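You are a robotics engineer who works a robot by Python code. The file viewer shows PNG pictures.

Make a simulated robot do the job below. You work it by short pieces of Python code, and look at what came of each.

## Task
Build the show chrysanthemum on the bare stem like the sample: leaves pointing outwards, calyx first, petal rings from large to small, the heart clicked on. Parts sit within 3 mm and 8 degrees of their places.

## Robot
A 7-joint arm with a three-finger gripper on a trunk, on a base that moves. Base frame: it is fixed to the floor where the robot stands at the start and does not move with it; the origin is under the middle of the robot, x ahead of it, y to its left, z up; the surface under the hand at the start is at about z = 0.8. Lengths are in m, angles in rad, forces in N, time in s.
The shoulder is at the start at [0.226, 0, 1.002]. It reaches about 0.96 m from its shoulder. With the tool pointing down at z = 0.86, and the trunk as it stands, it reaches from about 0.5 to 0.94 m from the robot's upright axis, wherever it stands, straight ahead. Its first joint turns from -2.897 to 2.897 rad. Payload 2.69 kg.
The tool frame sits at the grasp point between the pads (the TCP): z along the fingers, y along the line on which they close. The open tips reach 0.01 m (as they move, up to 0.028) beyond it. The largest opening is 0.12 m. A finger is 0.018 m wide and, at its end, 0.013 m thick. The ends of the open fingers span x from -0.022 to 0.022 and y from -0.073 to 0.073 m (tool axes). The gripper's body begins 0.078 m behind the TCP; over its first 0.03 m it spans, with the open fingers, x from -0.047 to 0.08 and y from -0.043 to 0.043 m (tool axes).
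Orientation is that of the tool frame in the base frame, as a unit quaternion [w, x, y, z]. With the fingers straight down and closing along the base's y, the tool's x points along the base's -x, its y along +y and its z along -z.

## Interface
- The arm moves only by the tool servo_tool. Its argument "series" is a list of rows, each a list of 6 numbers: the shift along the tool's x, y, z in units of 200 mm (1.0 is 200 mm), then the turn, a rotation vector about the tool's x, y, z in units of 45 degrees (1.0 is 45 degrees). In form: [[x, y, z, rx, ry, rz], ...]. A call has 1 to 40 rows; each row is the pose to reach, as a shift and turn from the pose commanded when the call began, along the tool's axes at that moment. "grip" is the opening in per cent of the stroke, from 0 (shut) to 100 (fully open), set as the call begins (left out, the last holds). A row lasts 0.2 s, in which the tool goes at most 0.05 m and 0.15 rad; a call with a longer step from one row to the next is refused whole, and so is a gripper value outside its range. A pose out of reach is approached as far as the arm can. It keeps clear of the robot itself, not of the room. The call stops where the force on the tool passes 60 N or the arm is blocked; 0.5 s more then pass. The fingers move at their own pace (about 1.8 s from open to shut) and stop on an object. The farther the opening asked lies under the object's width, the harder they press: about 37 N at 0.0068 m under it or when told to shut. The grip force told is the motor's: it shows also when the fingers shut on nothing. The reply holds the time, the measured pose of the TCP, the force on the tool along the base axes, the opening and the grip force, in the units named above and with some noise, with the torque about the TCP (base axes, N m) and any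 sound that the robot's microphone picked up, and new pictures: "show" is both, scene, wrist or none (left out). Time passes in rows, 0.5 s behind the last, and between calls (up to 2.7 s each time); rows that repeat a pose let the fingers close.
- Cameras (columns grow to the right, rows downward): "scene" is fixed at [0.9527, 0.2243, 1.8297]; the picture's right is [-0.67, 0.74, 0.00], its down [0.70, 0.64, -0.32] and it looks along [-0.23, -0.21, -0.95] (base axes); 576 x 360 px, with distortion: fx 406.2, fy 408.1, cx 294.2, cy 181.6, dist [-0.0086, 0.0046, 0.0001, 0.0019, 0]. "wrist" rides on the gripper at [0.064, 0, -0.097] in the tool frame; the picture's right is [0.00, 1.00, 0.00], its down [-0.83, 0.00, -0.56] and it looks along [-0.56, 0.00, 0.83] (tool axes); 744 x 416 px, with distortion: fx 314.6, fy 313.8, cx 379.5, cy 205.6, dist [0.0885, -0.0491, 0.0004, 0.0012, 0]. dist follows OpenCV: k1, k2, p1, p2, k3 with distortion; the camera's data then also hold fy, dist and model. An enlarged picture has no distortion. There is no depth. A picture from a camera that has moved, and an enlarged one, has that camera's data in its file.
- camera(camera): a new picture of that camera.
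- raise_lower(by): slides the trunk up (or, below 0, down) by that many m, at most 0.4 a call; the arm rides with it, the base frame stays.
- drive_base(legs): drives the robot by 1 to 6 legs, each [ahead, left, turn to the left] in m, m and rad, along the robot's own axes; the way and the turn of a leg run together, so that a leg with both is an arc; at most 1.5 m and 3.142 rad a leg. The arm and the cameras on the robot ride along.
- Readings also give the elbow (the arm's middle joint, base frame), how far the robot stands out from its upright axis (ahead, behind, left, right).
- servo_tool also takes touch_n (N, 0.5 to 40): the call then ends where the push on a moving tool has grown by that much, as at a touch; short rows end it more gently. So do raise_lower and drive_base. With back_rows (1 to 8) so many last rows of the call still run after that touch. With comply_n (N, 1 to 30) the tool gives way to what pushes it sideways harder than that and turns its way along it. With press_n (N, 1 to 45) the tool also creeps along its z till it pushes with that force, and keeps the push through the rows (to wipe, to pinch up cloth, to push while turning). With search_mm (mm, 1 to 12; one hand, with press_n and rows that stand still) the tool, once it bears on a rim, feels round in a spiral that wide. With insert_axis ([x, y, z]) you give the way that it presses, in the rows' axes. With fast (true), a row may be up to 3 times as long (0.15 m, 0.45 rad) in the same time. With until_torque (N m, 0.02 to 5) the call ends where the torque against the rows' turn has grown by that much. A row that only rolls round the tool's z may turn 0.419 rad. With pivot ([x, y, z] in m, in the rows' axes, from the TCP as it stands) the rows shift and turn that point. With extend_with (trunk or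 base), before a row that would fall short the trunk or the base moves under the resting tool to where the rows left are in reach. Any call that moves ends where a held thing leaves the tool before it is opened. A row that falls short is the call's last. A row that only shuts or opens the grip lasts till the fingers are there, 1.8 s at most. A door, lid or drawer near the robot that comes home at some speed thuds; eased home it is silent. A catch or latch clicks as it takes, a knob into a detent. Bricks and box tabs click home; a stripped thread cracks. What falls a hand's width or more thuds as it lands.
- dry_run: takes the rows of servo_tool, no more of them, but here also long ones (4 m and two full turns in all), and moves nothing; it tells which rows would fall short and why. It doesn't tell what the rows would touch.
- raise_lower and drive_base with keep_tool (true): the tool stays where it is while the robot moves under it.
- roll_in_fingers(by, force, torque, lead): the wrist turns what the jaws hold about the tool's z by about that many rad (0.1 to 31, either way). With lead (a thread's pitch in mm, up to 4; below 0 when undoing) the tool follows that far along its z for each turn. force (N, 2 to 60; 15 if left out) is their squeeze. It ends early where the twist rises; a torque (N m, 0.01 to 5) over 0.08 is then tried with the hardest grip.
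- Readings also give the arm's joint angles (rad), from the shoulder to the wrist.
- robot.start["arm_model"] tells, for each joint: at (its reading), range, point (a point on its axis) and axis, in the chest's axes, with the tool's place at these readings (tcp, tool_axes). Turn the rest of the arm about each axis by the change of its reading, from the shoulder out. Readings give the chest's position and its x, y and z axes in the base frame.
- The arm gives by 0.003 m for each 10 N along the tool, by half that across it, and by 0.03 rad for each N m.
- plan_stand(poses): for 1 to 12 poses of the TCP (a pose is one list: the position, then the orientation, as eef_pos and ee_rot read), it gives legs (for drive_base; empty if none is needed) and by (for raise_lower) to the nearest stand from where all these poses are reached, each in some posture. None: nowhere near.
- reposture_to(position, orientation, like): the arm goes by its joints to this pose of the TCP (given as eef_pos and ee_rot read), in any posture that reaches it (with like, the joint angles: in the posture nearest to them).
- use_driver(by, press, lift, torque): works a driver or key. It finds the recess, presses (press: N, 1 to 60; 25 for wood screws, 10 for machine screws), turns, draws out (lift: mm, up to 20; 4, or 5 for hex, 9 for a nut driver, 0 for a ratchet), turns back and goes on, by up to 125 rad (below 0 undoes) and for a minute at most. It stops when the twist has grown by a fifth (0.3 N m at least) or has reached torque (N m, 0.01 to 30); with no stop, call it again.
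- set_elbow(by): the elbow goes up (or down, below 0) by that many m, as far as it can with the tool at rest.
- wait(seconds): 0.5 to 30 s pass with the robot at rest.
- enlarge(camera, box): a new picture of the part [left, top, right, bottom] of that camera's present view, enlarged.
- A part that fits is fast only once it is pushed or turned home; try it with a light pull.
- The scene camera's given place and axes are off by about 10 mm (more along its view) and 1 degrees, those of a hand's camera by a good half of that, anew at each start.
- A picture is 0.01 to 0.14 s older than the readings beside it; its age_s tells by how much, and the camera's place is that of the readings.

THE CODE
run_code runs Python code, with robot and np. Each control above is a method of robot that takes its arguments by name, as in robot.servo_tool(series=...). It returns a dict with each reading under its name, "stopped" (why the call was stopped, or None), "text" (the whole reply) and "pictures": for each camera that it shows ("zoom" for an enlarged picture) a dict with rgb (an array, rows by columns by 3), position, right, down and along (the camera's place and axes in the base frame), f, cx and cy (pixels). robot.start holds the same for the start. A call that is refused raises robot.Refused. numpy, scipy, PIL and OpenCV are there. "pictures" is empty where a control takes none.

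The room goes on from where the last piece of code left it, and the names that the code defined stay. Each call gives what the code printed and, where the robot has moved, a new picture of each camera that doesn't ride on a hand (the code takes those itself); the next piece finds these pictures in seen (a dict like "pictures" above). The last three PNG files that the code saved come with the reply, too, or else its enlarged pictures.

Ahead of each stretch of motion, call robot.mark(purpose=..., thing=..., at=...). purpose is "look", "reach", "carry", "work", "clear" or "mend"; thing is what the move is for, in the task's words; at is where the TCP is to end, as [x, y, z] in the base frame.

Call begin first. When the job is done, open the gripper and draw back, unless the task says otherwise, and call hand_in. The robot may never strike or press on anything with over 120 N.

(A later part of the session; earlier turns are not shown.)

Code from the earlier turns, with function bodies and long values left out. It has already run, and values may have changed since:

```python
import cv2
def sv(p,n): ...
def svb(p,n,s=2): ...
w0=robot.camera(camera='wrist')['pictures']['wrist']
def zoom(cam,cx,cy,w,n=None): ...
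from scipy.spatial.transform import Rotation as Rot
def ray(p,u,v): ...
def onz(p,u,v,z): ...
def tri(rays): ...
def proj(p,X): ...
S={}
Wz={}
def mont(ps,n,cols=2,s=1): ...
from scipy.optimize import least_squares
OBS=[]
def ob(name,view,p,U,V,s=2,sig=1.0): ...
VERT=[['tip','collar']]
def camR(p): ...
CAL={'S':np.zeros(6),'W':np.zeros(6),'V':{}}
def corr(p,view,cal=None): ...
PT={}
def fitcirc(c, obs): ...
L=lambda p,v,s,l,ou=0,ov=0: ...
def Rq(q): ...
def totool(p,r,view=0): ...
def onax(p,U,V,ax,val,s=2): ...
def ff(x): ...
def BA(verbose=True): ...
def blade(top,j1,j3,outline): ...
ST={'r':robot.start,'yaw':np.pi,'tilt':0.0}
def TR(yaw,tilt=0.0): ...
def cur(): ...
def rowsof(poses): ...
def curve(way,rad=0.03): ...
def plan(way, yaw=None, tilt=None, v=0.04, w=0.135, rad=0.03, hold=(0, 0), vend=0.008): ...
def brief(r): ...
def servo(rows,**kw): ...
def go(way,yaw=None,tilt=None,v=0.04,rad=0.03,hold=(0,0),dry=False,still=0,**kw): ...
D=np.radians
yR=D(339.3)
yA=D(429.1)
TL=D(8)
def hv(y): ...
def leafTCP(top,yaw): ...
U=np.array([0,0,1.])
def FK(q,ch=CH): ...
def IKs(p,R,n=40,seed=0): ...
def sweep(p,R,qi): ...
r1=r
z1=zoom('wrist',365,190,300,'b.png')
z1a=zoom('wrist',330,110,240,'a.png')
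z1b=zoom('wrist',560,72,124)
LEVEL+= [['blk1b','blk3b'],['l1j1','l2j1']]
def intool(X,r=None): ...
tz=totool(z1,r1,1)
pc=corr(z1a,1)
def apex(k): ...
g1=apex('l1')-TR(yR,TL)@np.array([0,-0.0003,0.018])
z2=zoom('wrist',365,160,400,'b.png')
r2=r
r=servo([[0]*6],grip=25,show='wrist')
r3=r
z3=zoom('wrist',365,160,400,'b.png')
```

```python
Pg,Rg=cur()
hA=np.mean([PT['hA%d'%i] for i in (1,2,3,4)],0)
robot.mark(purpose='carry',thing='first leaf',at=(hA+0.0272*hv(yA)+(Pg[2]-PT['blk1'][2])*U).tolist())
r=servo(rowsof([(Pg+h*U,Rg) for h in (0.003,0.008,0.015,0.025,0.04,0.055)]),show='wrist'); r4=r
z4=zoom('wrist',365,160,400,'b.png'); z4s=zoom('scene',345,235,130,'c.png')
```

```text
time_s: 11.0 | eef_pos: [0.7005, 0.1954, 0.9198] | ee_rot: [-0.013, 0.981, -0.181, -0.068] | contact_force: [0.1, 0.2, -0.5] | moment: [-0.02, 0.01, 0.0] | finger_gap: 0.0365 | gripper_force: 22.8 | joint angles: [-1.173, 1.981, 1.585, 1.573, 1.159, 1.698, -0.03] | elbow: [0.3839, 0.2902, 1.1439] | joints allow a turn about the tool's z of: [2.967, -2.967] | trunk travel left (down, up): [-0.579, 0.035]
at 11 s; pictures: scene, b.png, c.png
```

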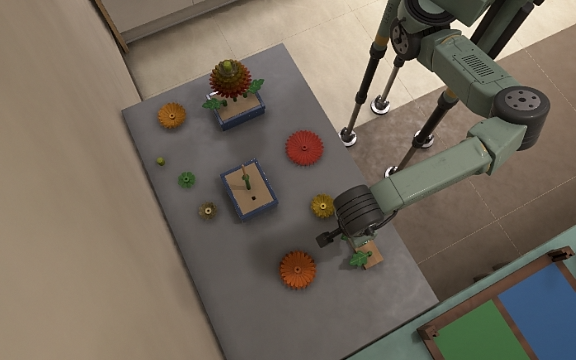

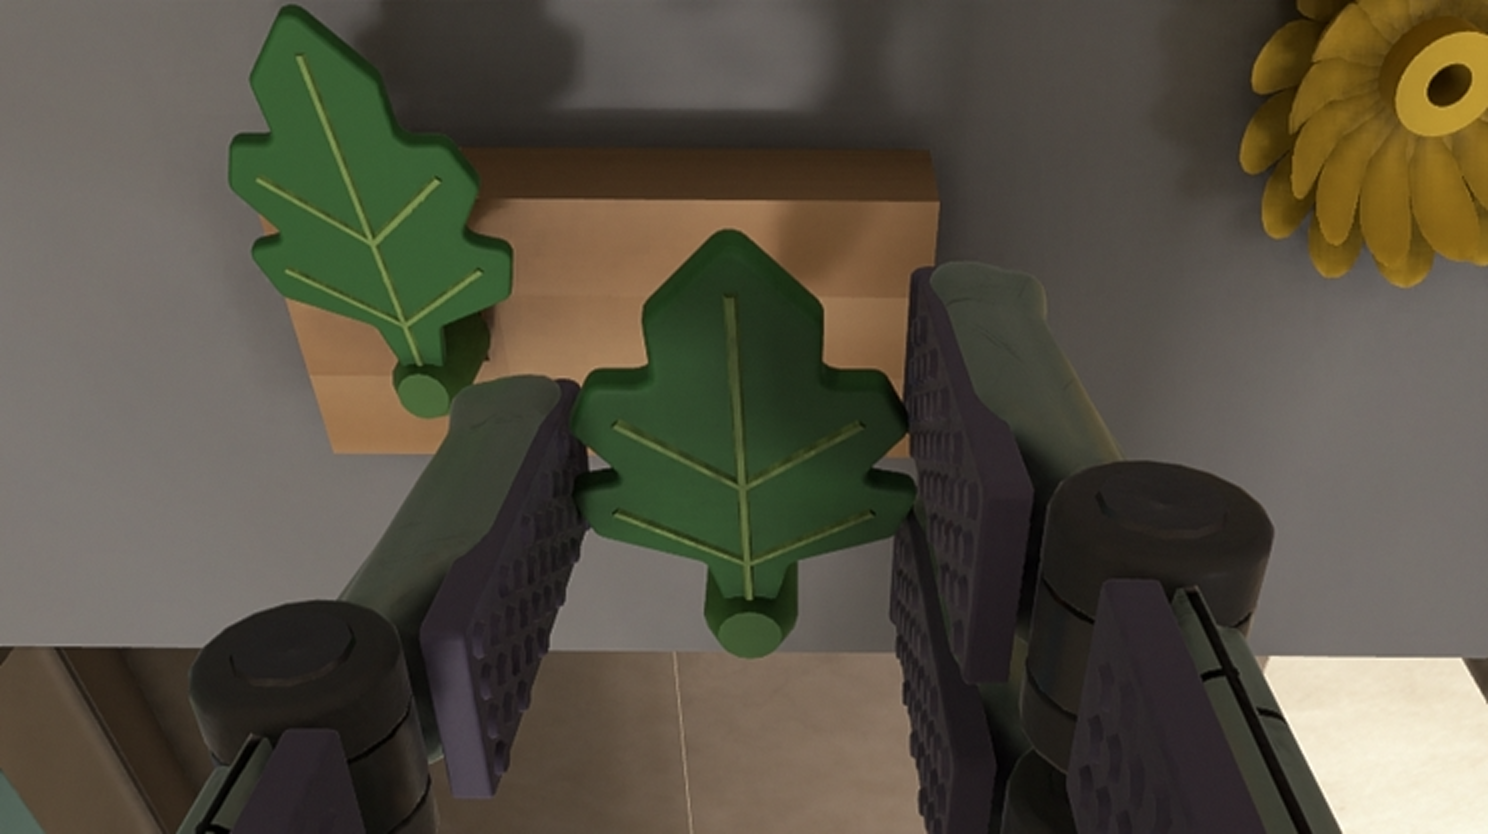

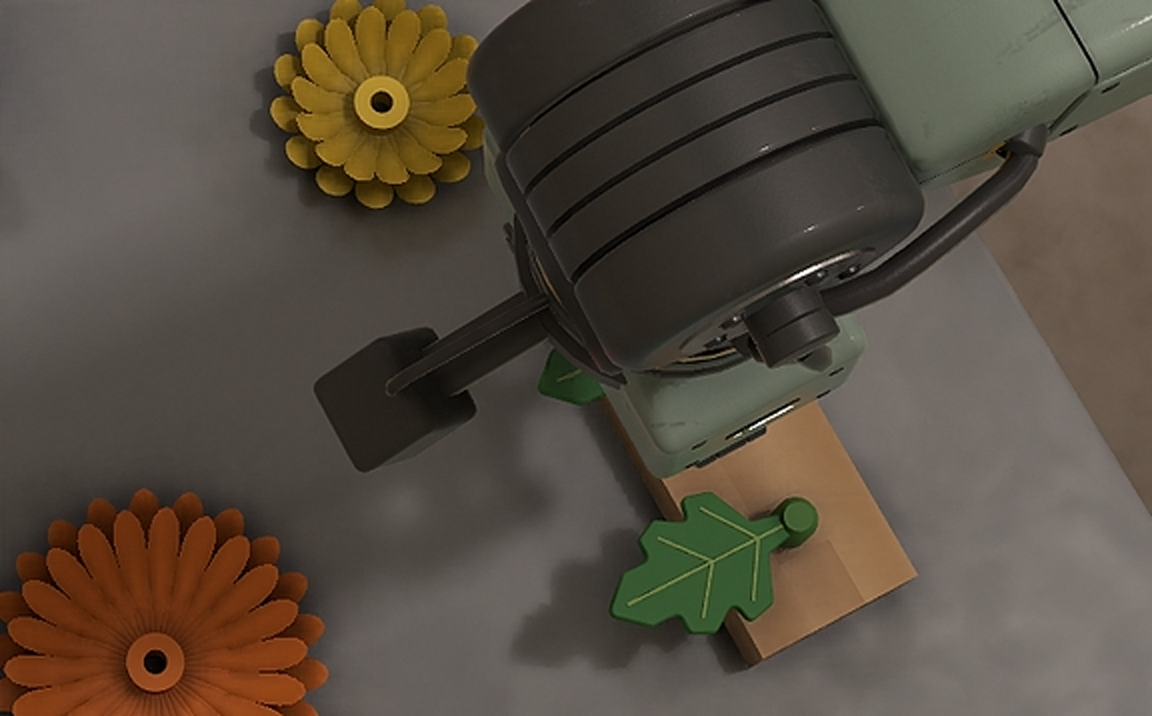

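```python
for n,uv in {'leaf2':(423.5,395),'l2j1':(406,326),'l2j2':(373,244),'l2j3':(300,57),'blk2':(333,453),'blk3':(939,202),'blk3b':(931,151),'yellow':(1449.5,85)}.items(): ob(n,4,z4,*uv,sig=1)
for n,uvs in {'l2a':[(245,507),(116,508),(287,271),(990,832)],'l2b':[(203,357),(57,412),(258,180),(889,868)],'l2c':[(567,508),(374,510),(480,272),(884,645)],'l2d':[(504,359),(303,412),(438,181),(798,706)]}.items():
    ob(n,1,z1a,*uvs[0],sig=1.5); ob(n,2,z2,*uvs[1],sig=1.5); ob(n,4,z4,*uvs[2],sig=1.5); ob(n,'S',S['leaves'],*uvs[3],3,1.5)
BA(['leaf2','l2j1','l2j2','l2j3'])
Rl=np.stack([hv(yR),np.cross(U,hv(yR)),U],1)
for k in ['l2j1','l2j2','l2j3','l2a','l2b','l2c','l2d']: print(k,Rl.T@(PT[k]-PT['leaf2'])*1e3)
for k in ['l1j1','l1j2','l1j3']: print(k,Rl.T@(PT[k]-PT['leaf1'])*1e3)
print(PT['leaf1'][2]-PT['blk1'][2],PT['blk1'][2]-PT['blk1b'][2])
```

```text
S [-0.0062 -0.0051  0.0125  0.014   0.0214 -0.0011] 
W [ 0.0065 -0.0012  0.0053  0.0035 -0.0019 -0.0052] +- [0.0005 0.0006 0.0009 0.0019 0.0021 0.0019] cost 24.7
l2j1 [0.7058 0.2511 0.8429] sd mm [0.6 0.6 1.1] [(1, 0.7), ('S', 0.3), (2, 0.5), (4, 0.6)]
l2j2 [0.7201 0.2457 0.8474] sd mm [0.6 0.6 1.1] [(1, 0.2), ('S', 0.1), (2, 0.3), (4, 0.5)]
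l2j3 [0.7459 0.2363 0.855 ] sd mm [0.6 0.6 1.1] [(1, 0.3), ('S', 0.3), (2, 0.2), (4, 0.5)]
leaf2 [0.6937 0.256  0.8415] sd mm [0.6 0.6 1. ] [('S', 1.2), (0, 0.5), (4, 0.1)]
l2j1 [12.9974 -0.2902  1.4456]
l2j2 [28.303  -0.293   5.9438]
l2j3 [55.8059  0.0174 13.5361]
l2a [23.442  13.659   4.5653]
l2b [38.7311 11.7269  8.8999]
l2c [ 23.4208 -14.2288   4.4215]
l2d [ 38.6655 -12.1746   8.619 ]
l1j1 [13.3161 -0.0649  1.3575]
l1j2 [28.603  -0.0302  5.6735]
l1j3 [56.6639 -0.0222 14.8538]
0.0221441349797189 0.020767948697813954
at 11 s; pictures: none, as the robot has not moved
```

```python
LM={'top':(0,0,0),'j1':(13.1,0,1.4),'j2':(28.4,0,5.9),'j3':(56.0,0,13.8),'a':(23.5,14,4.5),'b':(38.8,12,8.8),'c':(23.5,-14,4.5),'d':(38.8,-12,8.8)}
LM={k:np.array(v)*1e-3 for k,v in LM.items()}; PIV=np.array([0.0265,0,0.0038])
def camtool(p):
    # wrist camera in the tool frame (mean over views)
    q=dict(p); q['position']=CT[0]; q['right'],q['down'],q['along']=CT[1].T; return corr(q,None)
VW=[(w0,robot.start),(z1,r1),(z2,r2),(z3,r3),(z4,r4)]
def updCT():
    global CT
    ps=[Rq(r['ee_rot']).T@(p['position']-np.array(r['eef_pos'])) for p,r in VW]; Rs=Rot.from_matrix([Rq(r['ee_rot']).T@camR(p) for p,r in VW])
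    CT=(np.mean(ps,0),Rs.mean().as_matrix()); print(np.array(ps)*1e3,(Rs.mean().inv()*Rs).as_rotvec()*1e3)
updCT()
def leafpnp(p,uv,piv=None,s=2):
    pc=camtool(p); rs={k:ray(pc,(v[0]+.5)/s-.5,(v[1]+.5)/s-.5) for k,v in uv.items()}
    R0=TR(0,TL).T
    def f(x):
        R=R0@Rot.from_rotvec(x[3:]).as_matrix(); r=[]
        for k,(o,d) in rs.items(): r+=list(np.cross(x[:3]+R@(LM[k]-PIV)-o,d)/0.00012)
        if piv is not None: r+=list((x[:3]-piv)/0.0005)
        return r
    so=least_squares(f,[0,0,0.018,0,0,0],x_scale=1e-3); x=so.x
    print('pivot',x[:3]*1e3,'rot deg',np.degrees(x[3:]),'sd',np.degrees(np.sqrt(np.diag(np.linalg.inv(so.jac.T@so.jac)))[3:]),'cost',round(so.cost,1))
    R=R0@Rot.from_rotvec(x[3:]).as_matrix(); return x[:3]-R@PIV,R
piv=intool(PT['leaf1']+Rl@PIV,r2); print(piv)
leafpnp(z2,{'top':(746.5,641),'j1':(743,567),'j2':(737,483),'j3':(722,279),'a':(611,511),'b':(610,414),'c':(869,512),'d':(857,415)},piv)
leafpnp(z3,{'top':(749,642.5),'j1':(747,570),'j2':(742,487),'j3':(731,281),'a':(616,514),'b':(615,419),'c':(874,516),'d':(863,420)},piv)
Lt,LR=leafpnp(z4,{'top':(750,634),'j1':(747,565),'j2':(742,489),'j3':(729,297),'a':(615,513),'b':(614,425),'c':(874,515),'d':(863,426)},piv)
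```

```text
[[ 63.6     -0.2078 -96.1006]
 [ 64.1036  -0.1343 -96.5182]
 [ 66.3153  -0.1073 -96.873 ]
 [ 66.3153  -0.1073 -96.873 ]
 [ 64.3217  -1.6093 -97.2155]] [[ 1.0763 -0.8464 -0.8065]
 [-1.6121 -2.2963  2.1407]
 [ 0.5994  0.8784 -0.3817]
 [ 0.8162  0.8434 -0.3528]
 [-0.8797  1.421  -0.5997]]
[ 0.0017 -0.0001  0.0191]
pivot [ 1.4739 -0.291  19.6954] rot deg [0.0205 0.0906 0.3058] sd [0.3636 0.2359 0.1411] cost 7.0
pivot [ 1.261   0.2296 19.37  ] rot deg [ 0.2453 -0.0778 -0.0223] sd [0.3615 0.2345 0.1411] cost 3.1
pivot [ 1.3265  0.2129 19.2253] rot deg [ 0.1368 -3.1451  0.0839] sd [0.3434 0.2196 0.1436] cost 3.4
at 11 s; pictures: none, as the robot has not moved
```

```python
RV={0:robot.start,1:r1,2:r2,4:r4}
print({k:v*1e3 for k,v in CAL['V'].items()})
OBS_given=list(OBS)
def viaeef(p,r):
    q=dict(p); R=Rq(r['ee_rot']); q['position']=np.array(r['eef_pos'])+R@CT[0]; q['right'],q['down'],q['along']=(R@CT[1]).T; return q
OBS[:]=[o if o[1]=='S' else (o[0],o[1],viaeef(o[2],RV[o[1]]),*o[3:]) for o in OBS_given]
BA(['tip','leaf2']); print({k:v*1e3 for k,v in CAL['V'].items()})
OBS[:]=OBS_given; BA(['tip','leaf2'])
for r_,p in [(r1,z1),(r2,z2),(r3,z3),(r4,z4)]:
    P,R,_=FK(r_['joint angles'],np.array(r_['chest position']))
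    print(r_['eef_pos'],P,r_['chest position'],r_['robot x, y, heading'],r_['pictures']['wrist']['position'],p['position'])
```

```text
{0: array([-0.0138,  0.0479, -0.1013, -0.6924, -0.3051, -0.3799]), 1: array([-0.2107, -0.2312,  0.0622,  0.38  , -0.1526,  0.492 ]), 2: array([-0.1834,  0.9658,  0.082 , -0.8192, -0.267 , -0.2218]), 4: array([ 0.3702, -0.6478, -0.0658,  0.8326,  0.3529, -0.2381])}
S [-0.0057 -0.0059  0.0105  0.0136  0.0208 -0.0001] 
W [ 0.0066 -0.0012  0.0055  0.0034 -0.0038 -0.0049] +- [0.0005 0.0006 0.0009 0.0019 0.0021 0.0019] cost 26.2
leaf2 [0.6936 0.2562 0.841 ] sd mm [0.6 0.6 1. ] [('S', 1.2), (0, 0.5), (4, 0.2)]
tip [ 0.7722 -0.0752  0.9972] sd mm [0.7 0.6 1.1] [('S', 0.2), (0, 0.4)]
{0: array([-0.0832, -0.045 ,  0.0248, -0.0294, -0.3592, -0.5533]), 1: array([-0.0564,  0.2448,  0.7507, -0.9792, -0.8852,  2.1234]), 2: array([ 0.1731, -0.2204, -0.5592,  0.4014,  0.6881, -0.2728]), 4: array([-0.2328,  0.0212, -0.1418,  0.2479, -0.0512, -1.3272])}
S [-0.0062 -0.0051  0.0125  0.014   0.0214 -0.0011] 
W [ 0.0065 -0.0012  0.0053  0.0035 -0.0019 -0.0052] +- [0.0005 0.0006 0.0009 0.0019 0.0021 0.0019] cost 24.7
leaf2 [0.6937 0.256  0.8415] sd mm [0.6 0.6 1. ] [('S', 1.2), (0, 0.5), (4, 0.1)]
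tip [ 0.7725 -0.0746  0.9972] sd mm [0.8 0.6 1.1] [('S', 0.1), (0, 0.4)]
[0.7052, 0.198, 0.9221] [0.7052 0.1989 0.9227] [0.1265, 0.0007, 1.002] [0.0038, 0.0001, 0.001] [0.7771 0.1718 1.0091] [0.7771 0.1718 1.0091]
[0.7002, 0.1957, 0.8646] [0.7012 0.1952 0.8666] [0.1265, 0.0006, 1.002] [0.0038, 0.0001, 0.001] [0.7742 0.1673 0.9512] [0.7742 0.1673 0.9512]
[0.7001, 0.1958, 0.8644] [0.7016 0.1951 0.8665] [0.1265, 0.0006, 1.002] [0.0038, 0.0001, 0.001] [0.7741 0.1674 0.951 ] [0.7741 0.1674 0.951 ]
[0.7005, 0.1954, 0.9198] [0.7011 0.1954 0.9211] [0.1265, 0.0006, 1.002] [0.0038, 0.0001, 0.001] [0.7731 0.1693 1.0072] [0.7731 0.1693 1.0072]
at 11 s; pictures: none, as the robot has not moved
```

```python
def mix(p,r):
    q=viaeef(p,r); q['position']=(q['position']+p['position'])/2
    q['right'],q['down'],q['along']=Rot.from_matrix([camR(p),camR(q)]).mean().as_matrix().T; return q
OBS[:]=[o if o[1]=='S' else (o[0],o[1],mix(o[2],RV[o[1]]),*o[3:]) for o in OBS_given]
ob0=ob
def ob(name,view,p,U_,V_,s=2,sig=1.0):
    ob0(name,view,p if view=='S' else mix(p,RV[view]),U_,V_,s,sig)
BA(['tip','leaf2','s1'])
hA=np.mean([PT['hA%d'%i] for i in (1,2,3,4)],0); hB=np.mean([PT['hB%d'%i] for i in (1,2,3,4)],0); print(hA,hB,(hA+hB)/2)
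tA=TL+D(3.1); RA=TR(yA,tA); print((RA@LR)[:,2])
pA=hA+0.022*U-RA@Lt; print(pA)
robot.mark(purpose='carry',thing='first leaf',at=pA.tolist())
r=go([pA+0.045*U+0.06*hv(yA),pA+0.029*U],yA,tA,hold=(0,0.05),rad=0.06,show='wrist'); RV[5]=r5=r
svb(r['pictures']['wrist'],'a.png'); z5=zoom('wrist',365,160,400,'b.png'); z5s=zoom('scene',255,190,130,'c.png')
```

```text
S [-0.0059 -0.0055  0.0114  0.0137  0.0211 -0.0006] 
W [ 0.0065 -0.0012  0.0054  0.0035 -0.0029 -0.005 ] +- [0.0005 0.0006 0.0009 0.0019 0.0021 0.0019] cost 21.9
leaf2 [0.6937 0.2561 0.8412] sd mm [0.6 0.6 1. ] [('S', 1.2), (0, 0.5), (4, 0.1)]
s1 [ 0.7128 -0.1124  0.843 ] sd mm [0.7 0.7 1.1] [('S', 0.2), (0, 0.2)]
tip [ 0.7724 -0.0749  0.9971] sd mm [0.7 0.6 1.1] [('S', 0.2), (0, 0.4)]
[ 0.7831 -0.0466  0.8431] [ 0.7614 -0.1025  0.843 ] [ 0.7723 -0.0745  0.843 ]
[ 0.002  -0.0016  1.    ]
[ 0.7931 -0.0195  0.888 ]
time_s: 14.7 | eef_pos: [0.793, -0.0199, 0.915] | ee_rot: [0.054, 0.82, 0.564, -0.082] | contact_force: [0.2, -0.6, 0.1] | moment: [0.01, -0.04, 0.0] | finger_gap: 0.0365 | gripper_force: 22.4 | joint angles: [-0.747, 1.922, 1.613, 1.368, 1.03, 1.555, -1.826] | elbow: [0.5009, 0.2042, 1.1245] | joints allow a turn about the tool's z of: [4.887, -1.222] | trunk travel left (down, up): [-0.579, 0.035]
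at 15 s; pictures: scene, a.png, b.png, c.png
```

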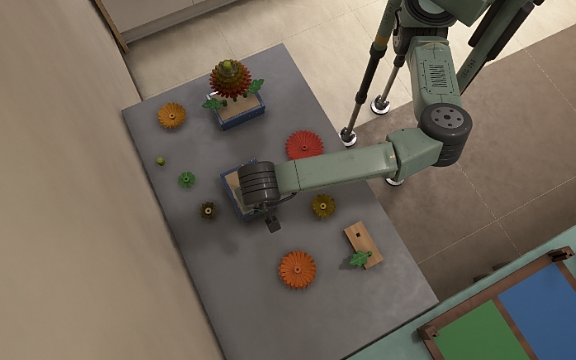

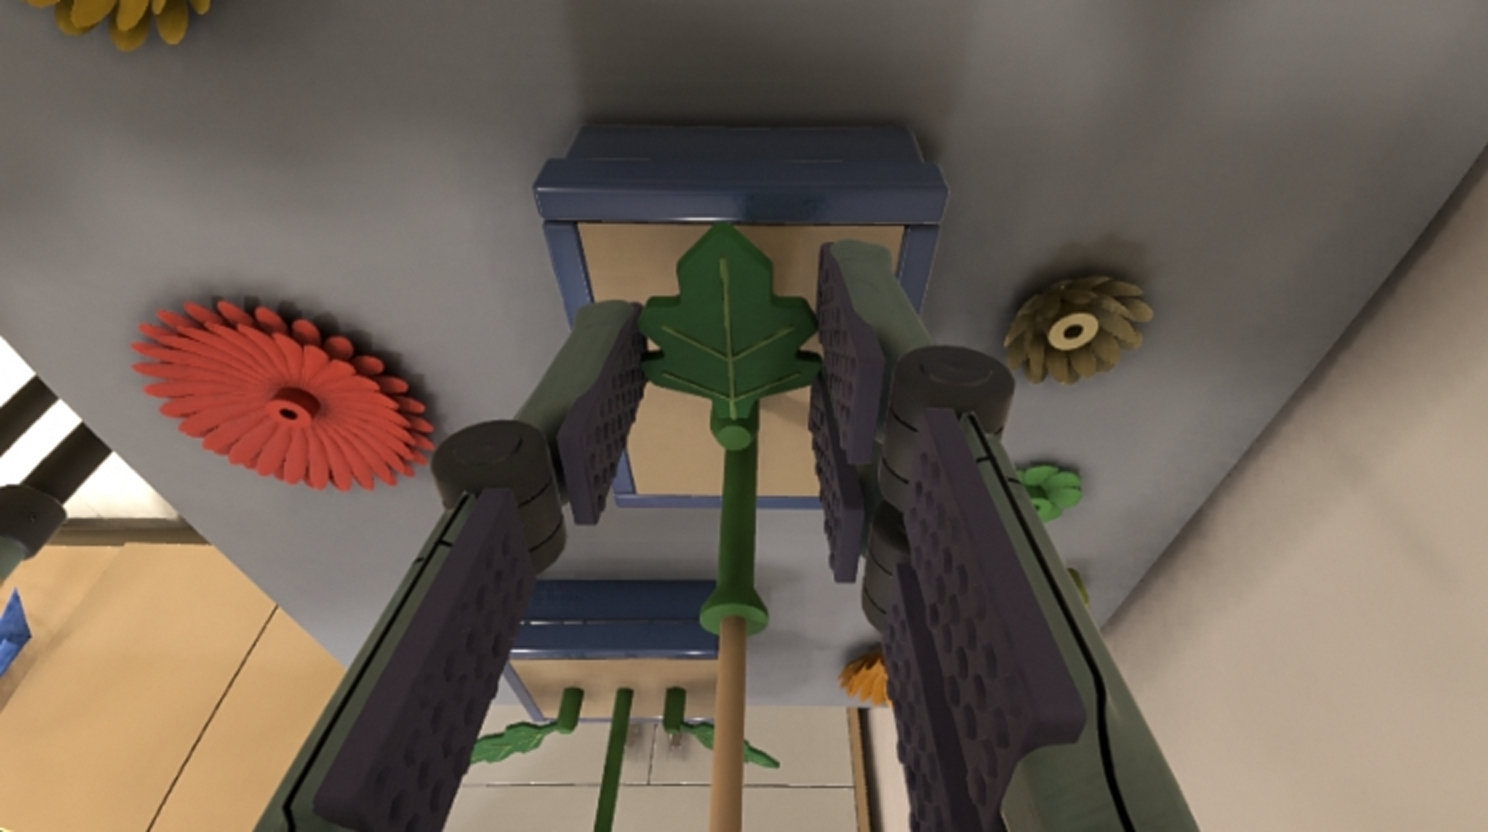

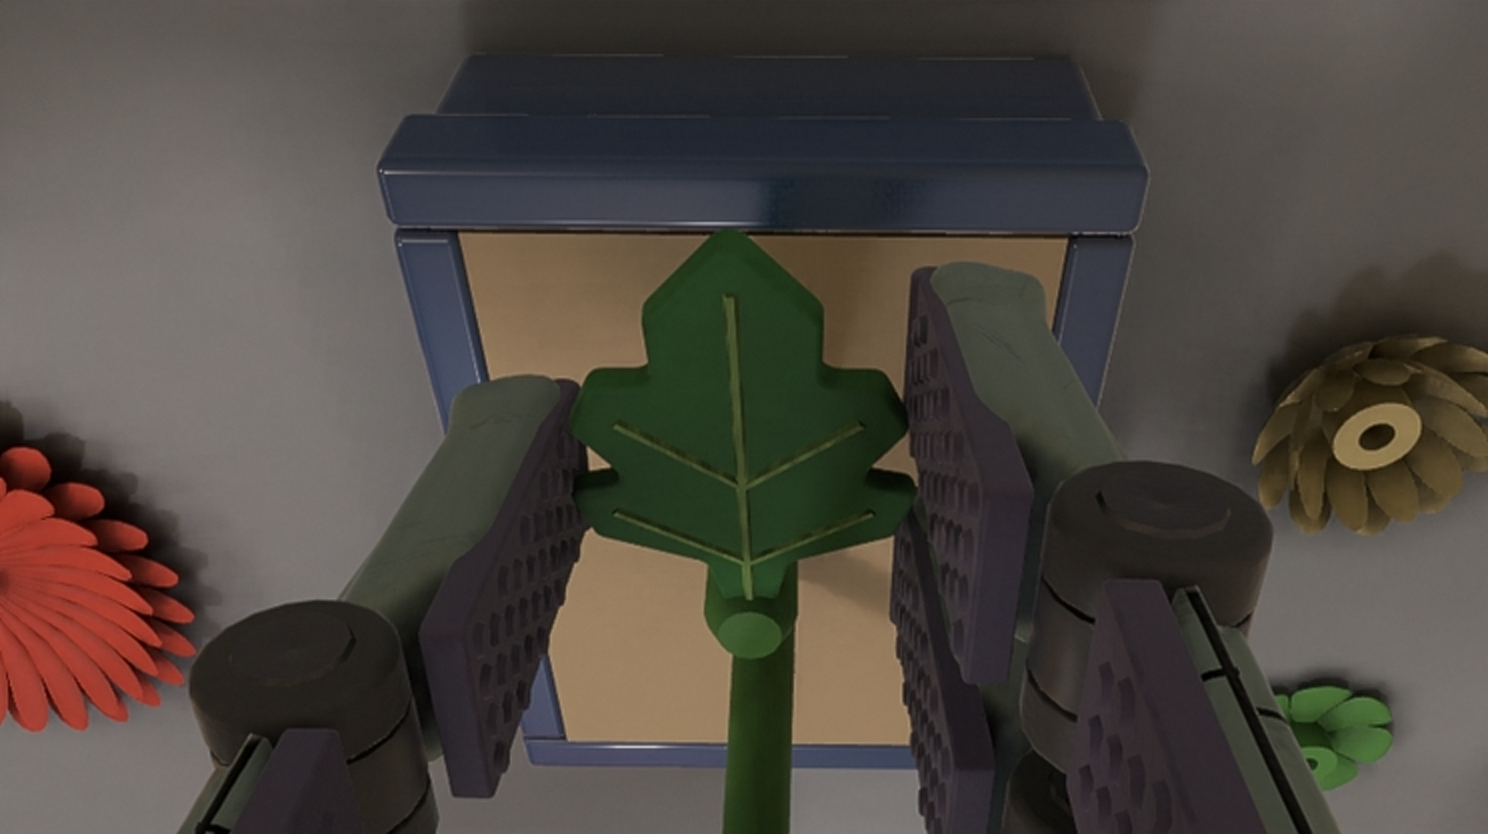

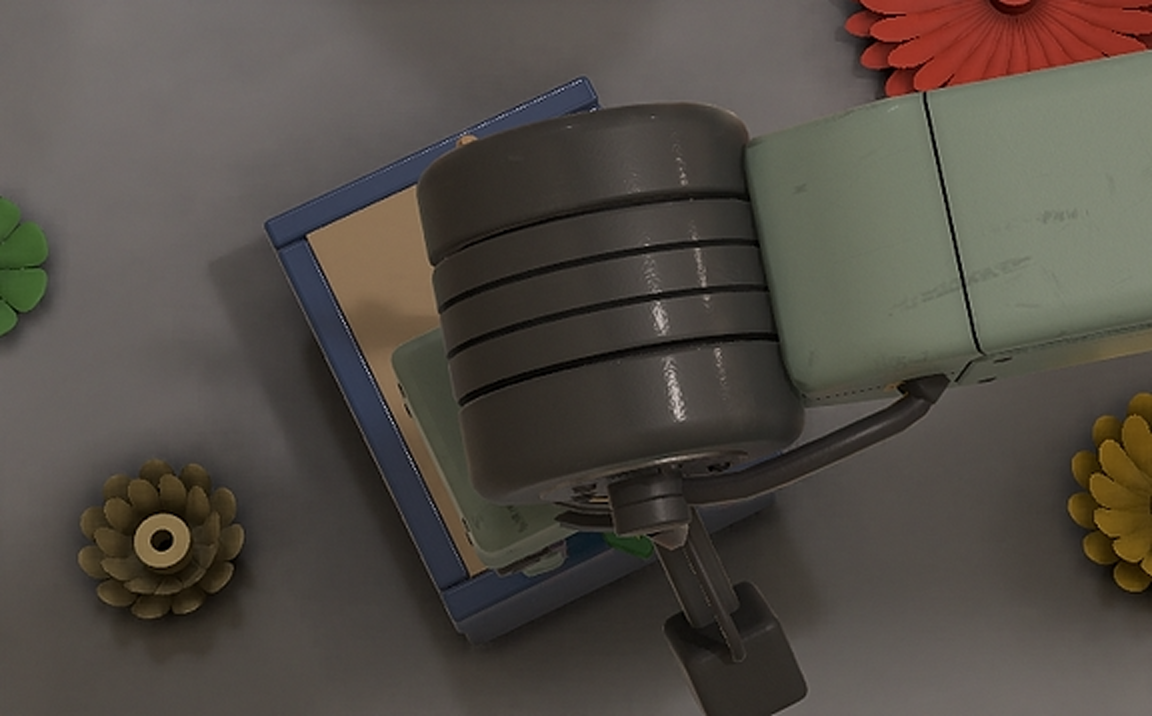

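```python
for n,uv in {'s4':(459,233),'s3':(1066,238),'s1':(566,739),'pale':(1376.5,436),'calyx':(1312,764)}.items(): ob(n,5,z5,*uv,sig=1.3)
v5=r5['pictures']['wrist']; ob('red',5,v5,288,413,2,0.7); ob('collar',5,v5,734,618,2,1)
BA(['tip','collar','s1','s3','s4','red','pale','calyx'])
def rel(X,view):
    # point in the true tool frame of that view, as seen by the camera
    r=RV[view]; p=r['pictures']['wrist']; pc=corr(mix(p,r),view); ct=camtool(p)
    return ct['position']+camR(ct)@camR(pc).T@(X-pc['position'])
hA=np.mean([PT['hA%d'%i] for i in (1,2,3,4)],0); hB=np.mean([PT['hB%d'%i] for i in (1,2,3,4)],0)
P,R=cur()
for dd in (0.022,0.036): print('hole - peg point (base axes)',R@(rel(hA,5)-(Lt-dd*LR[:,2]))*1e3, (hA-P-R@(Lt-dd*LR[:,2]))*1e3)
print((R@LR)[:,2], np.degrees(np.arctan2(*(R@LR)[1::-1,0])))
d=PT['s3']-PT['s2']+PT['s4']-PT['s1']; print('pot dir',np.degrees(np.arctan2(d[1],d[0])),hA,hB)
```

```text
S [-0.0048 -0.0056  0.0119  0.0136  0.0201 -0.0009] 
W [ 0.0067 -0.0011  0.0056  0.0036 -0.0034 -0.0055] +- [0.0003 0.0006 0.0007 0.0017 0.0016 0.0013] cost 28.4
calyx [ 0.86   -0.2236  0.8087] sd mm [0.7 0.6 1. ] [('S', 0.8), (0, 0.9), (5, 2.7)]
collar [ 0.7723 -0.0746  0.9222] sd mm [0.4 0.4 0.9] [('S', 0.2), (0, 0.4), (5, 0.3)]
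pale [ 0.88   -0.1185  0.8089] sd mm [0.6 0.5 1. ] [('S', 0.5), (0, 0.4), (5, 0.8)]
red [ 0.5809 -0.054   0.8088] sd mm [0.4 0.4 1. ] [('S', 0.1), (0, 0.5), (5, 0.9)]
s1 [ 0.7128 -0.1122  0.843 ] sd mm [0.5 0.5 1. ] [('S', 0.3), (0, 0.2), (5, 0.2)]
s3 [ 0.8315 -0.0366  0.843 ] sd mm [0.4 0.4 1. ] [('S', 1.1), (0, 0.9), (5, 0.7)]
s4 [ 0.7532 -0.0067  0.843 ] sd mm [0.4 0.3 1. ] [('S', 0.4), (0, 1.4), (5, 0.7)]
tip [ 0.7722 -0.0747  0.9971] sd mm [0.5 0.4 1. ] [('S', 0.2), (0, 0.4)]
hole - peg point (base axes) [  0.8537   0.5411 -27.0429] [  0.3791   0.5076 -27.1086]
hole - peg point (base axes) [  0.9475   0.5369 -13.0432] [  0.4729   0.5034 -13.1089]
[ 0.0067 -0.0003  1.    ] 69.099089962161
pot dir 69.10376722484133 [ 0.783  -0.0465  0.843 ] [ 0.7614 -0.1023  0.843 ]
at 15 s; pictures: none, as the robot has not moved
```

```python
def relmove(ds,**kw):
    P,R=cur(); return servo(rowsof([(P+np.array(d)*1e-3,R) for d in ds]),**kw)
r=relmove([(0.5,0.3,-3),(0.8,0.5,-7),(0.8,0.5,-11),(0.8,0.5,-14),(0.8,0.5,-17),(0.8,0.5,-19)],touch_n=2.5,show='wrist'); RV[6]=r
z6=zoom('wrist',365,160,400,'b.png')
```

```text
time_s: 16.3 | eef_pos: [0.794, -0.019, 0.9025] | ee_rot: [0.053, 0.82, 0.564, -0.081] | contact_force: [0.5, 1.3, 1.8] | moment: [0.06, 0.01, -0.03] | finger_gap: 0.0365 | gripper_force: 22.7 | joint angles: [-0.749, 1.906, 1.627, 1.377, 1.042, 1.538, -1.824] | elbow: [0.4988, 0.2059, 1.1203] | joints allow a turn about the tool's z of: [4.887, -1.222] | trunk travel left (down, up): [-0.578, 0.035] | stopped in row 6: the force on the tool changed by as much as was asked; the commanded pose now lies on the row's line, as far along as the tool got
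at 16 s; pictures: scene, b.png
```

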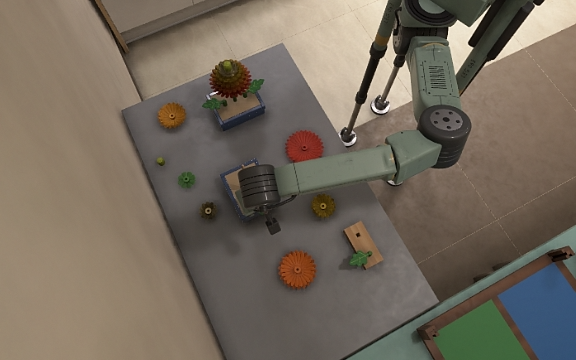

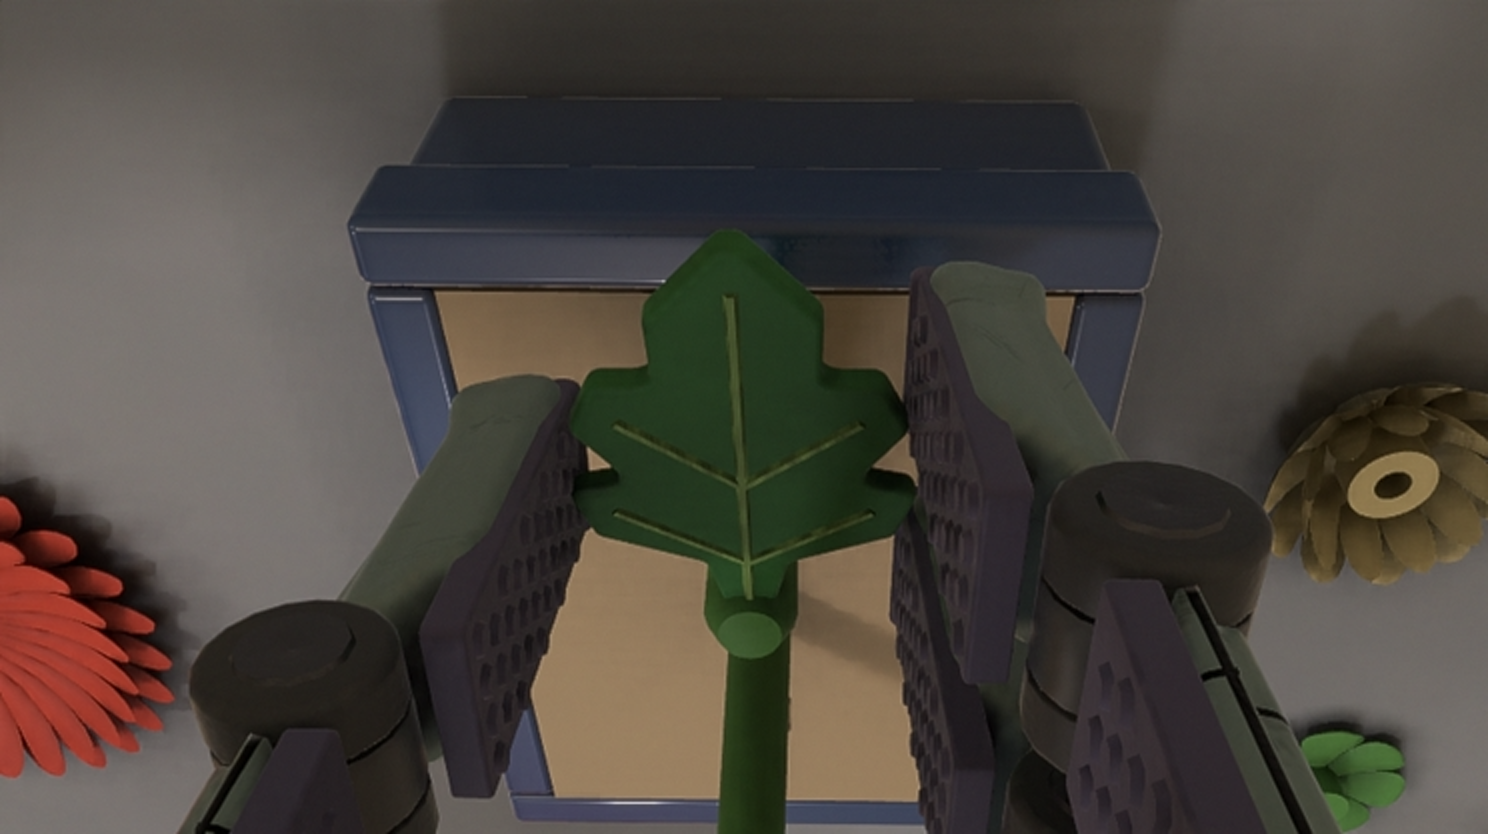

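```python
for n,uv in {'s4':(435,291),'s3':(1074,297),'s1':(553,795),'pale':(1393,485)}.items(): ob(n,6,z6,*uv,sig=1.3)
OBS[:]=[o for o in OBS if not (o[0]=='calyx' and o[1]==5)]
BA(['s1','s3','s4','pale'])
hA=np.mean([PT['hA%d'%i] for i in (1,2,3,4)],0); hB=np.mean([PT['hB%d'%i] for i in (1,2,3,4)],0)
P,R=cur()
for dd in (0.022,0.038): print('hole - peg point (base axes)',R@(rel(hA,6)-(Lt-dd*LR[:,2]))*1e3, (hA-P-R@(Lt-dd*LR[:,2]))*1e3)
print(np.mean([PT['s%d'%i] for i in (1,2,3,4)],0),(hA+hB)/2)
im=Wz['pot']['rgb']; pp=corr(mix(Wz['pot'],RV[0]),0)
cr=[]
for h in (hA,hB):
    u,v=proj(pp,h).round().astype(int); cr.append(cv2.resize(im[v-30:v+30,u-30:u+30],None,fx=8,fy=8,interpolation=cv2.INTER_CUBIC))
u,v=proj(corr(S['pot'],'S'),hA).round().astype(int); cr.append(cv2.resize(S['pot']['rgb'][v-20:v+20,u-20:u+20],None,fx=12,fy=12,interpolation=cv2.INTER_CUBIC))
mont(cr,'a.png',3)
```

```text
S [-0.0057 -0.0056  0.0117  0.0137  0.0209 -0.0004] 
W [ 0.0066 -0.0012  0.0055  0.0035 -0.0031 -0.0053] +- [0.0003 0.0006 0.0007 0.0017 0.0015 0.0012] cost 24.0
pale [ 0.8801 -0.1187  0.8088] sd mm [0.5 0.5 1. ] [('S', 0.3), (0, 0.3), (5, 0.3), (6, 0.4)]
s1 [ 0.7127 -0.1124  0.8429] sd mm [0.4 0.4 1. ] [('S', 0.3), (0, 0.2), (5, 0.2), (6, 0.4)]
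s3 [ 0.8317 -0.0367  0.8429] sd mm [0.4 0.4 1. ] [('S', 0.7), (0, 1.0), (5, 0.6), (6, 0.1)]
s4 [ 0.7533 -0.0068  0.8428] sd mm [0.3 0.3 1. ] [('S', 0.2), (0, 1.3), (5, 0.5), (6, 0.2)]
hole - peg point (base axes) [ -0.5417  -0.7532 -14.643 ] [ -0.658   -0.6617 -14.6375]
hole - peg point (base axes) [-0.4427 -0.8024  1.3566] [-0.5591 -0.7108  1.3621]
[ 0.7722 -0.0746  0.8429] [ 0.7722 -0.0746  0.8429]
a.png cell 480 480
at 16 s; pictures: a.png
```

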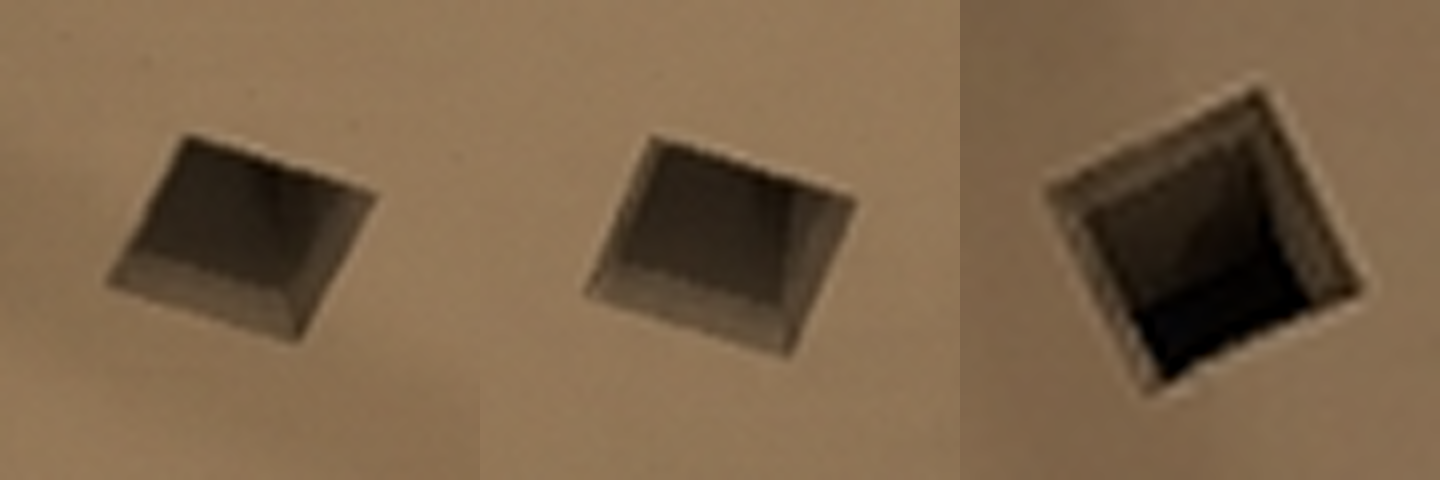

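```python
sr=zoom('scene',360,240,96); svb(sr,'a.png',3)
print(proj(corr(sr,'S'),np.r_[PT['leaf1'][:2],PT['blk1'][2]])*3+1)
for k in ['blk2','blk3','leaf1','leaf2']: print(k,Rl.T@(PT[k]-PT['blk1'])*1e3)
pw=corr(mix(Wz['leaves'],RV[0]),0)
for uv in [(529,304),(592,330),(880,451),(938,476),(819,517)]: print(uv,Rl.T@(onax(pw,*uv,2,PT['blk1'][2])-PT['blk1'])*1e3)
```

```text
[818.1892 453.4779]
blk2 [ -0.0126 109.937    0.0792]
blk3 [50.003   0.1529  0.0371]
leaf1 [26.8642 28.1254 22.1723]
leaf2 [27.0722 82.081  22.0576]
(529, 304) [20.0889 23.1652 -0.    ]
(592, 330) [20.0443 32.636  -0.    ]
(880, 451) [20.0611 77.3354  0.    ]
(938, 476) [20.1317 86.6528  0.    ]
(819, 517) [29.8665 77.4039  0.    ]
at 16 s; pictures: a.png
```

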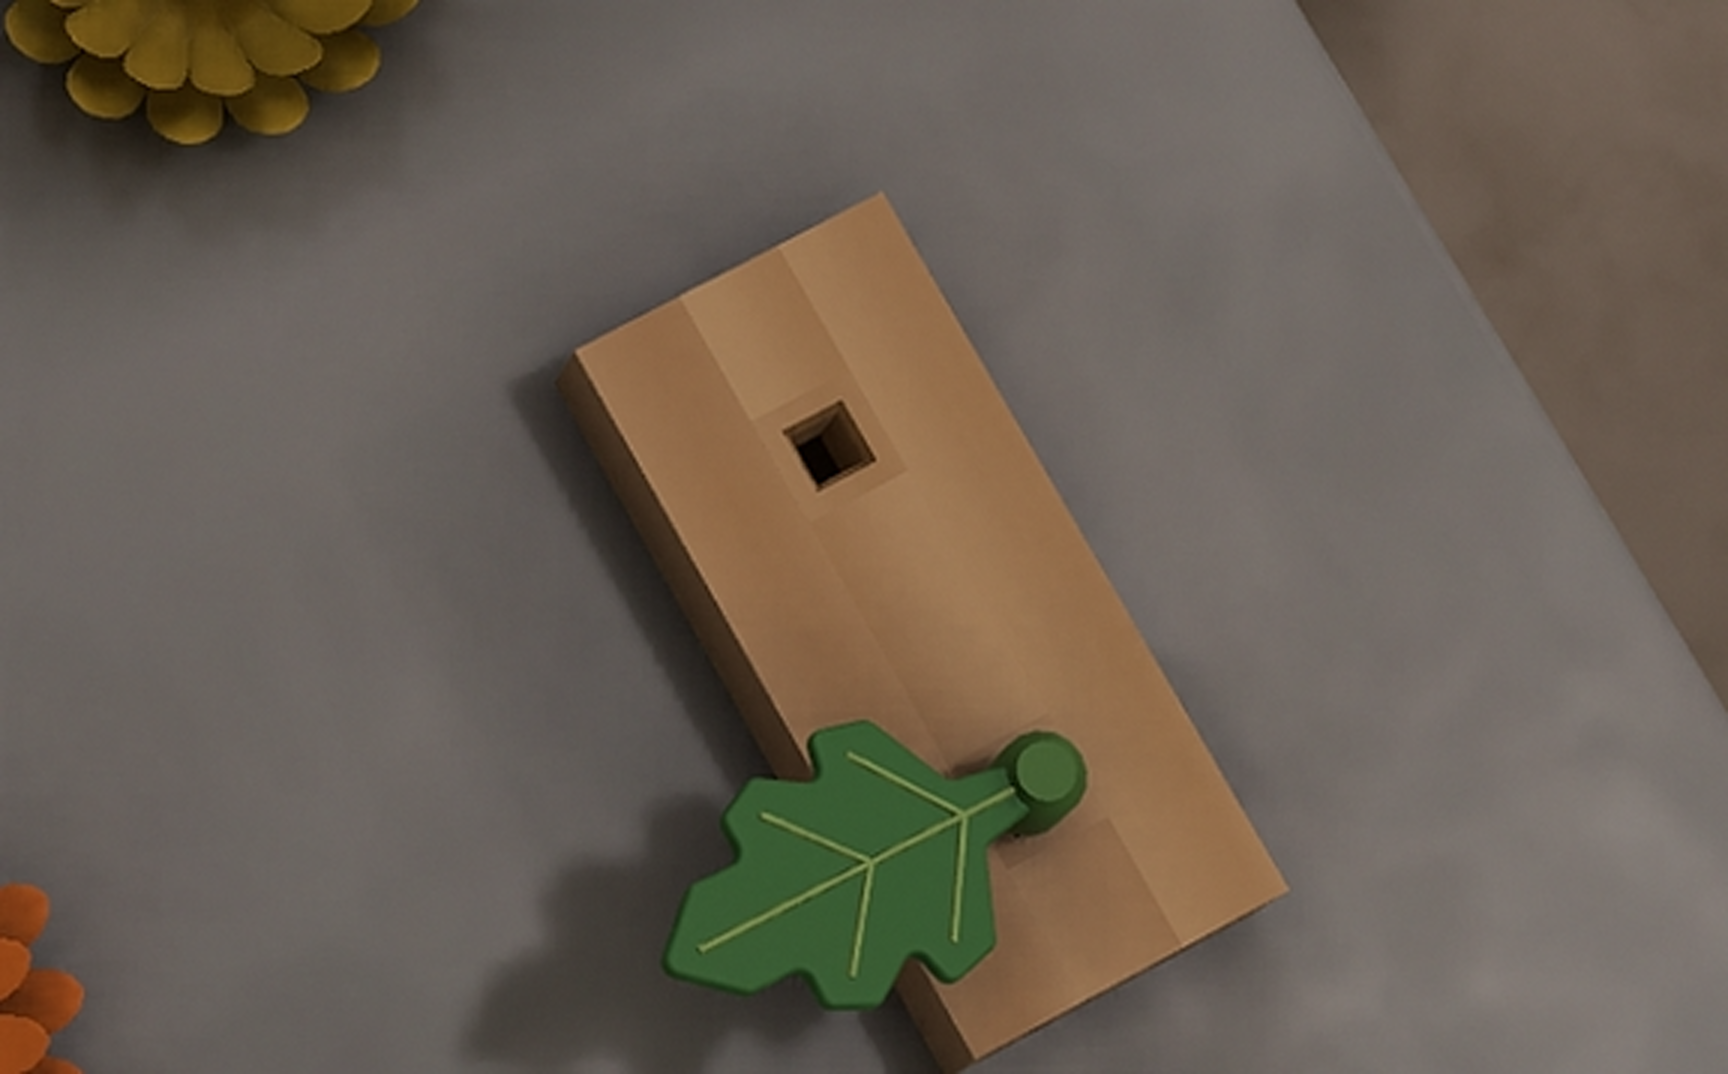

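```python
Rc=Rot.from_rotvec([0,-D(3.8),0]).as_matrix()
LM={k:Rc@v for k,v in LM.items()}; PIV=Rc@PIV; print(LM['j3'],PIV)
LR=LR@Rc.T
P,R=cur(); hm=P+R@rel(hA,6)   # hole in the frame of the present reading
Rn=np.stack([hv(yA),np.cross(U,hv(yA)),U],1)@LR.T
print('turn',np.degrees(Rot.from_matrix(R.T@Rn).as_rotvec()))
top=P+R@Lt; h0=top[2]-hm[2]; print(h0)
def leafpose(h): return (hm+h*U-Rn@Lt,Rn)
Rm=Rot.from_matrix([R,Rn]).mean().as_matrix()
poses=[((P+leafpose(h0+0.0006)[0])/2,Rm),leafpose(h0+0.0003)]+[leafpose(h) for h in np.linspace(h0-0.001,0.0215,7)]
r=servo(rowsof(poses),touch_n=3.5,show='wrist'); RV[7]=r; ST['tilt']=tA-D(3.8)
z7=zoom('wrist',365,160,400,'b.png'); P,R=cur(); print((P+R@Lt-hA)*1e3)
```

```text
[0.055  0.     0.0175] [0.0262 0.     0.0055]
turn [-0.3825  3.7626  0.0673]
0.03664246986105457
time_s: 18.6 | eef_pos: [0.7939, -0.0211, 0.8892] | ee_rot: [0.036, 0.823, 0.565, -0.052] | contact_force: [-0.3, 0.4, 2.3] | moment: [-0.02, 0.05, -0.02] | finger_gap: 0.0365 | gripper_force: 22.7 | joint angles: [-0.74, 1.922, 1.656, 1.426, 1.091, 1.504, -1.862] | elbow: [0.5026, 0.2048, 1.1213] | joints allow a turn about the tool's z of: [4.887, -1.222] | trunk travel left (down, up): [-0.578, 0.035]
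[ 1.3439 -0.0326 21.4457]
at 19 s; pictures: scene, b.png
```

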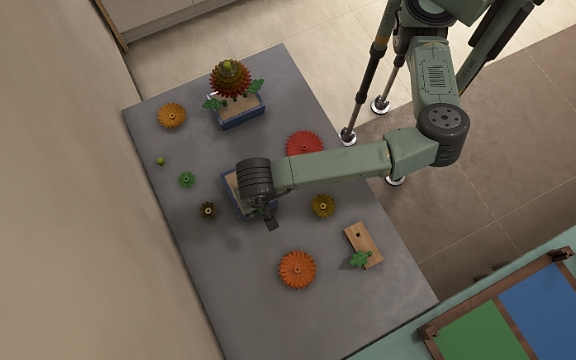

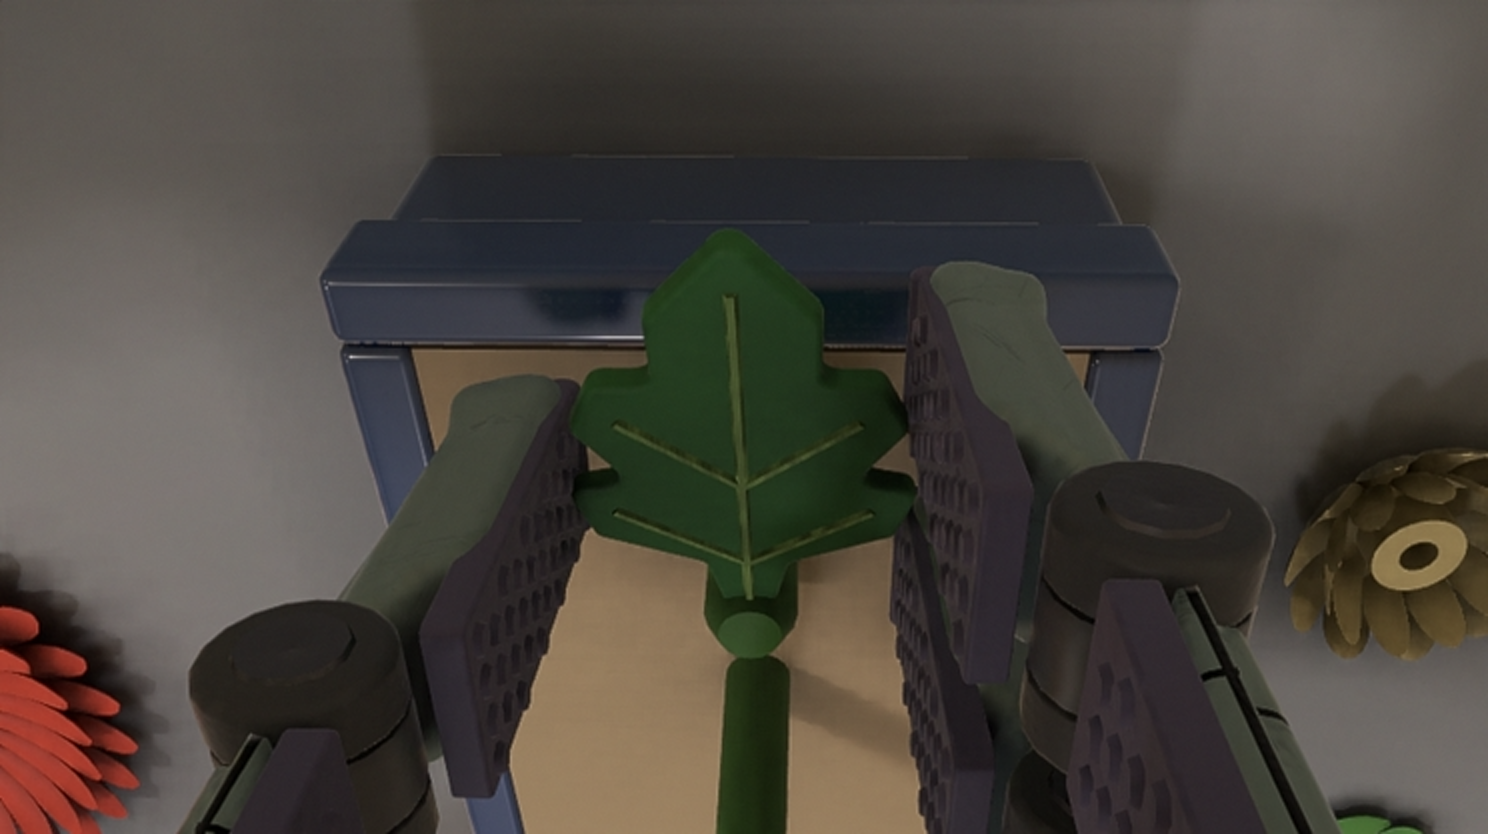

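```python
for n,uv in {'s4':(412,349),'s3':(1088,354),'pale':(1418,555)}.items(): ob(n,7,z7,*uv,sig=1.3)
BA(['leaf2','tip'])
P,R=cur()
robot.mark(purpose='clear',thing='first leaf',at=P.tolist())
servo([[0]*6],grip=40)
t2=D(11.5); g2=apex('l2')-TR(yR,t2)@np.array([0.001,0,0.019]); print(g2)
robot.mark(purpose='reach',thing='second leaf',at=g2.tolist())
r=go([P+0.05*U+0.008*hv(yA),P+0.06*U+0.07*hv(yA),g2+0.06*U,g2],yR,t2,hold=(0.09,0.04),rad=0.03,show='wrist'); RV[8]=r
z8=zoom('wrist',365,160,400,'b.png'); z8s=zoom('scene',255,195,110,'c.png'); print(intool(apex('l2'))*1e3)
```

```text
S [-0.0056 -0.0056  0.0112  0.0136  0.0207 -0.0008] 
W [ 0.0065 -0.0011  0.0054  0.0035 -0.0029 -0.0055] +- [0.0003 0.0006 0.0007 0.0017 0.0015 0.0012] cost 25.4
leaf2 [0.6937 0.2562 0.8412] sd mm [0.4 0.4 1. ] [('S', 1.2), (0, 0.5), (4, 0.1)]
tip [ 0.7724 -0.0749  0.9972] sd mm [0.4 0.4 0.9] [('S', 0.2), (0, 0.5)]
time_s: 19.2 | eef_pos: [0.7926, -0.0216, 0.8898] | ee_rot: [0.036, 0.822, 0.565, -0.053] | contact_force: [1.2, -0.2, 0.7] | mean force: [-0.29, 0.15, 0.59] | moment: [0.04, 0.01, 0.01] | finger_gap: 0.0481 | gripper_force: 0.1 | joint angles: [-0.742, 1.92, 1.656, 1.428, 1.091, 1.503, -1.862] | elbow: [0.5026, 0.2048, 1.1213] | joints allow a turn about the tool's z of: [4.887, -1.222] | trunk travel left (down, up): [-0.578, 0.035]
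[0.7205 0.2457 0.8637]
time_s: 23.3 | eef_pos: [0.7203, 0.2459, 0.8649] | ee_rot: [-0.018, 0.979, -0.18, -0.096] | contact_force: [0.2, -0.4, -1.2] | moment: [-0.02, 0.02, -0.01] | finger_gap: 0.0481 | gripper_force: 0.2 | joint angles: [-1.124, 1.803, 1.597, 1.421, 1.353, 1.775, 0.068] | elbow: [0.4104, 0.3021, 1.0831] | joints allow a turn about the tool's z of: [2.967, -3.142] | trunk travel left (down, up): [-0.578, 0.035]
[ 1.339   0.1176 20.0975]
at 23 s; pictures: scene, b.png, c.png
```

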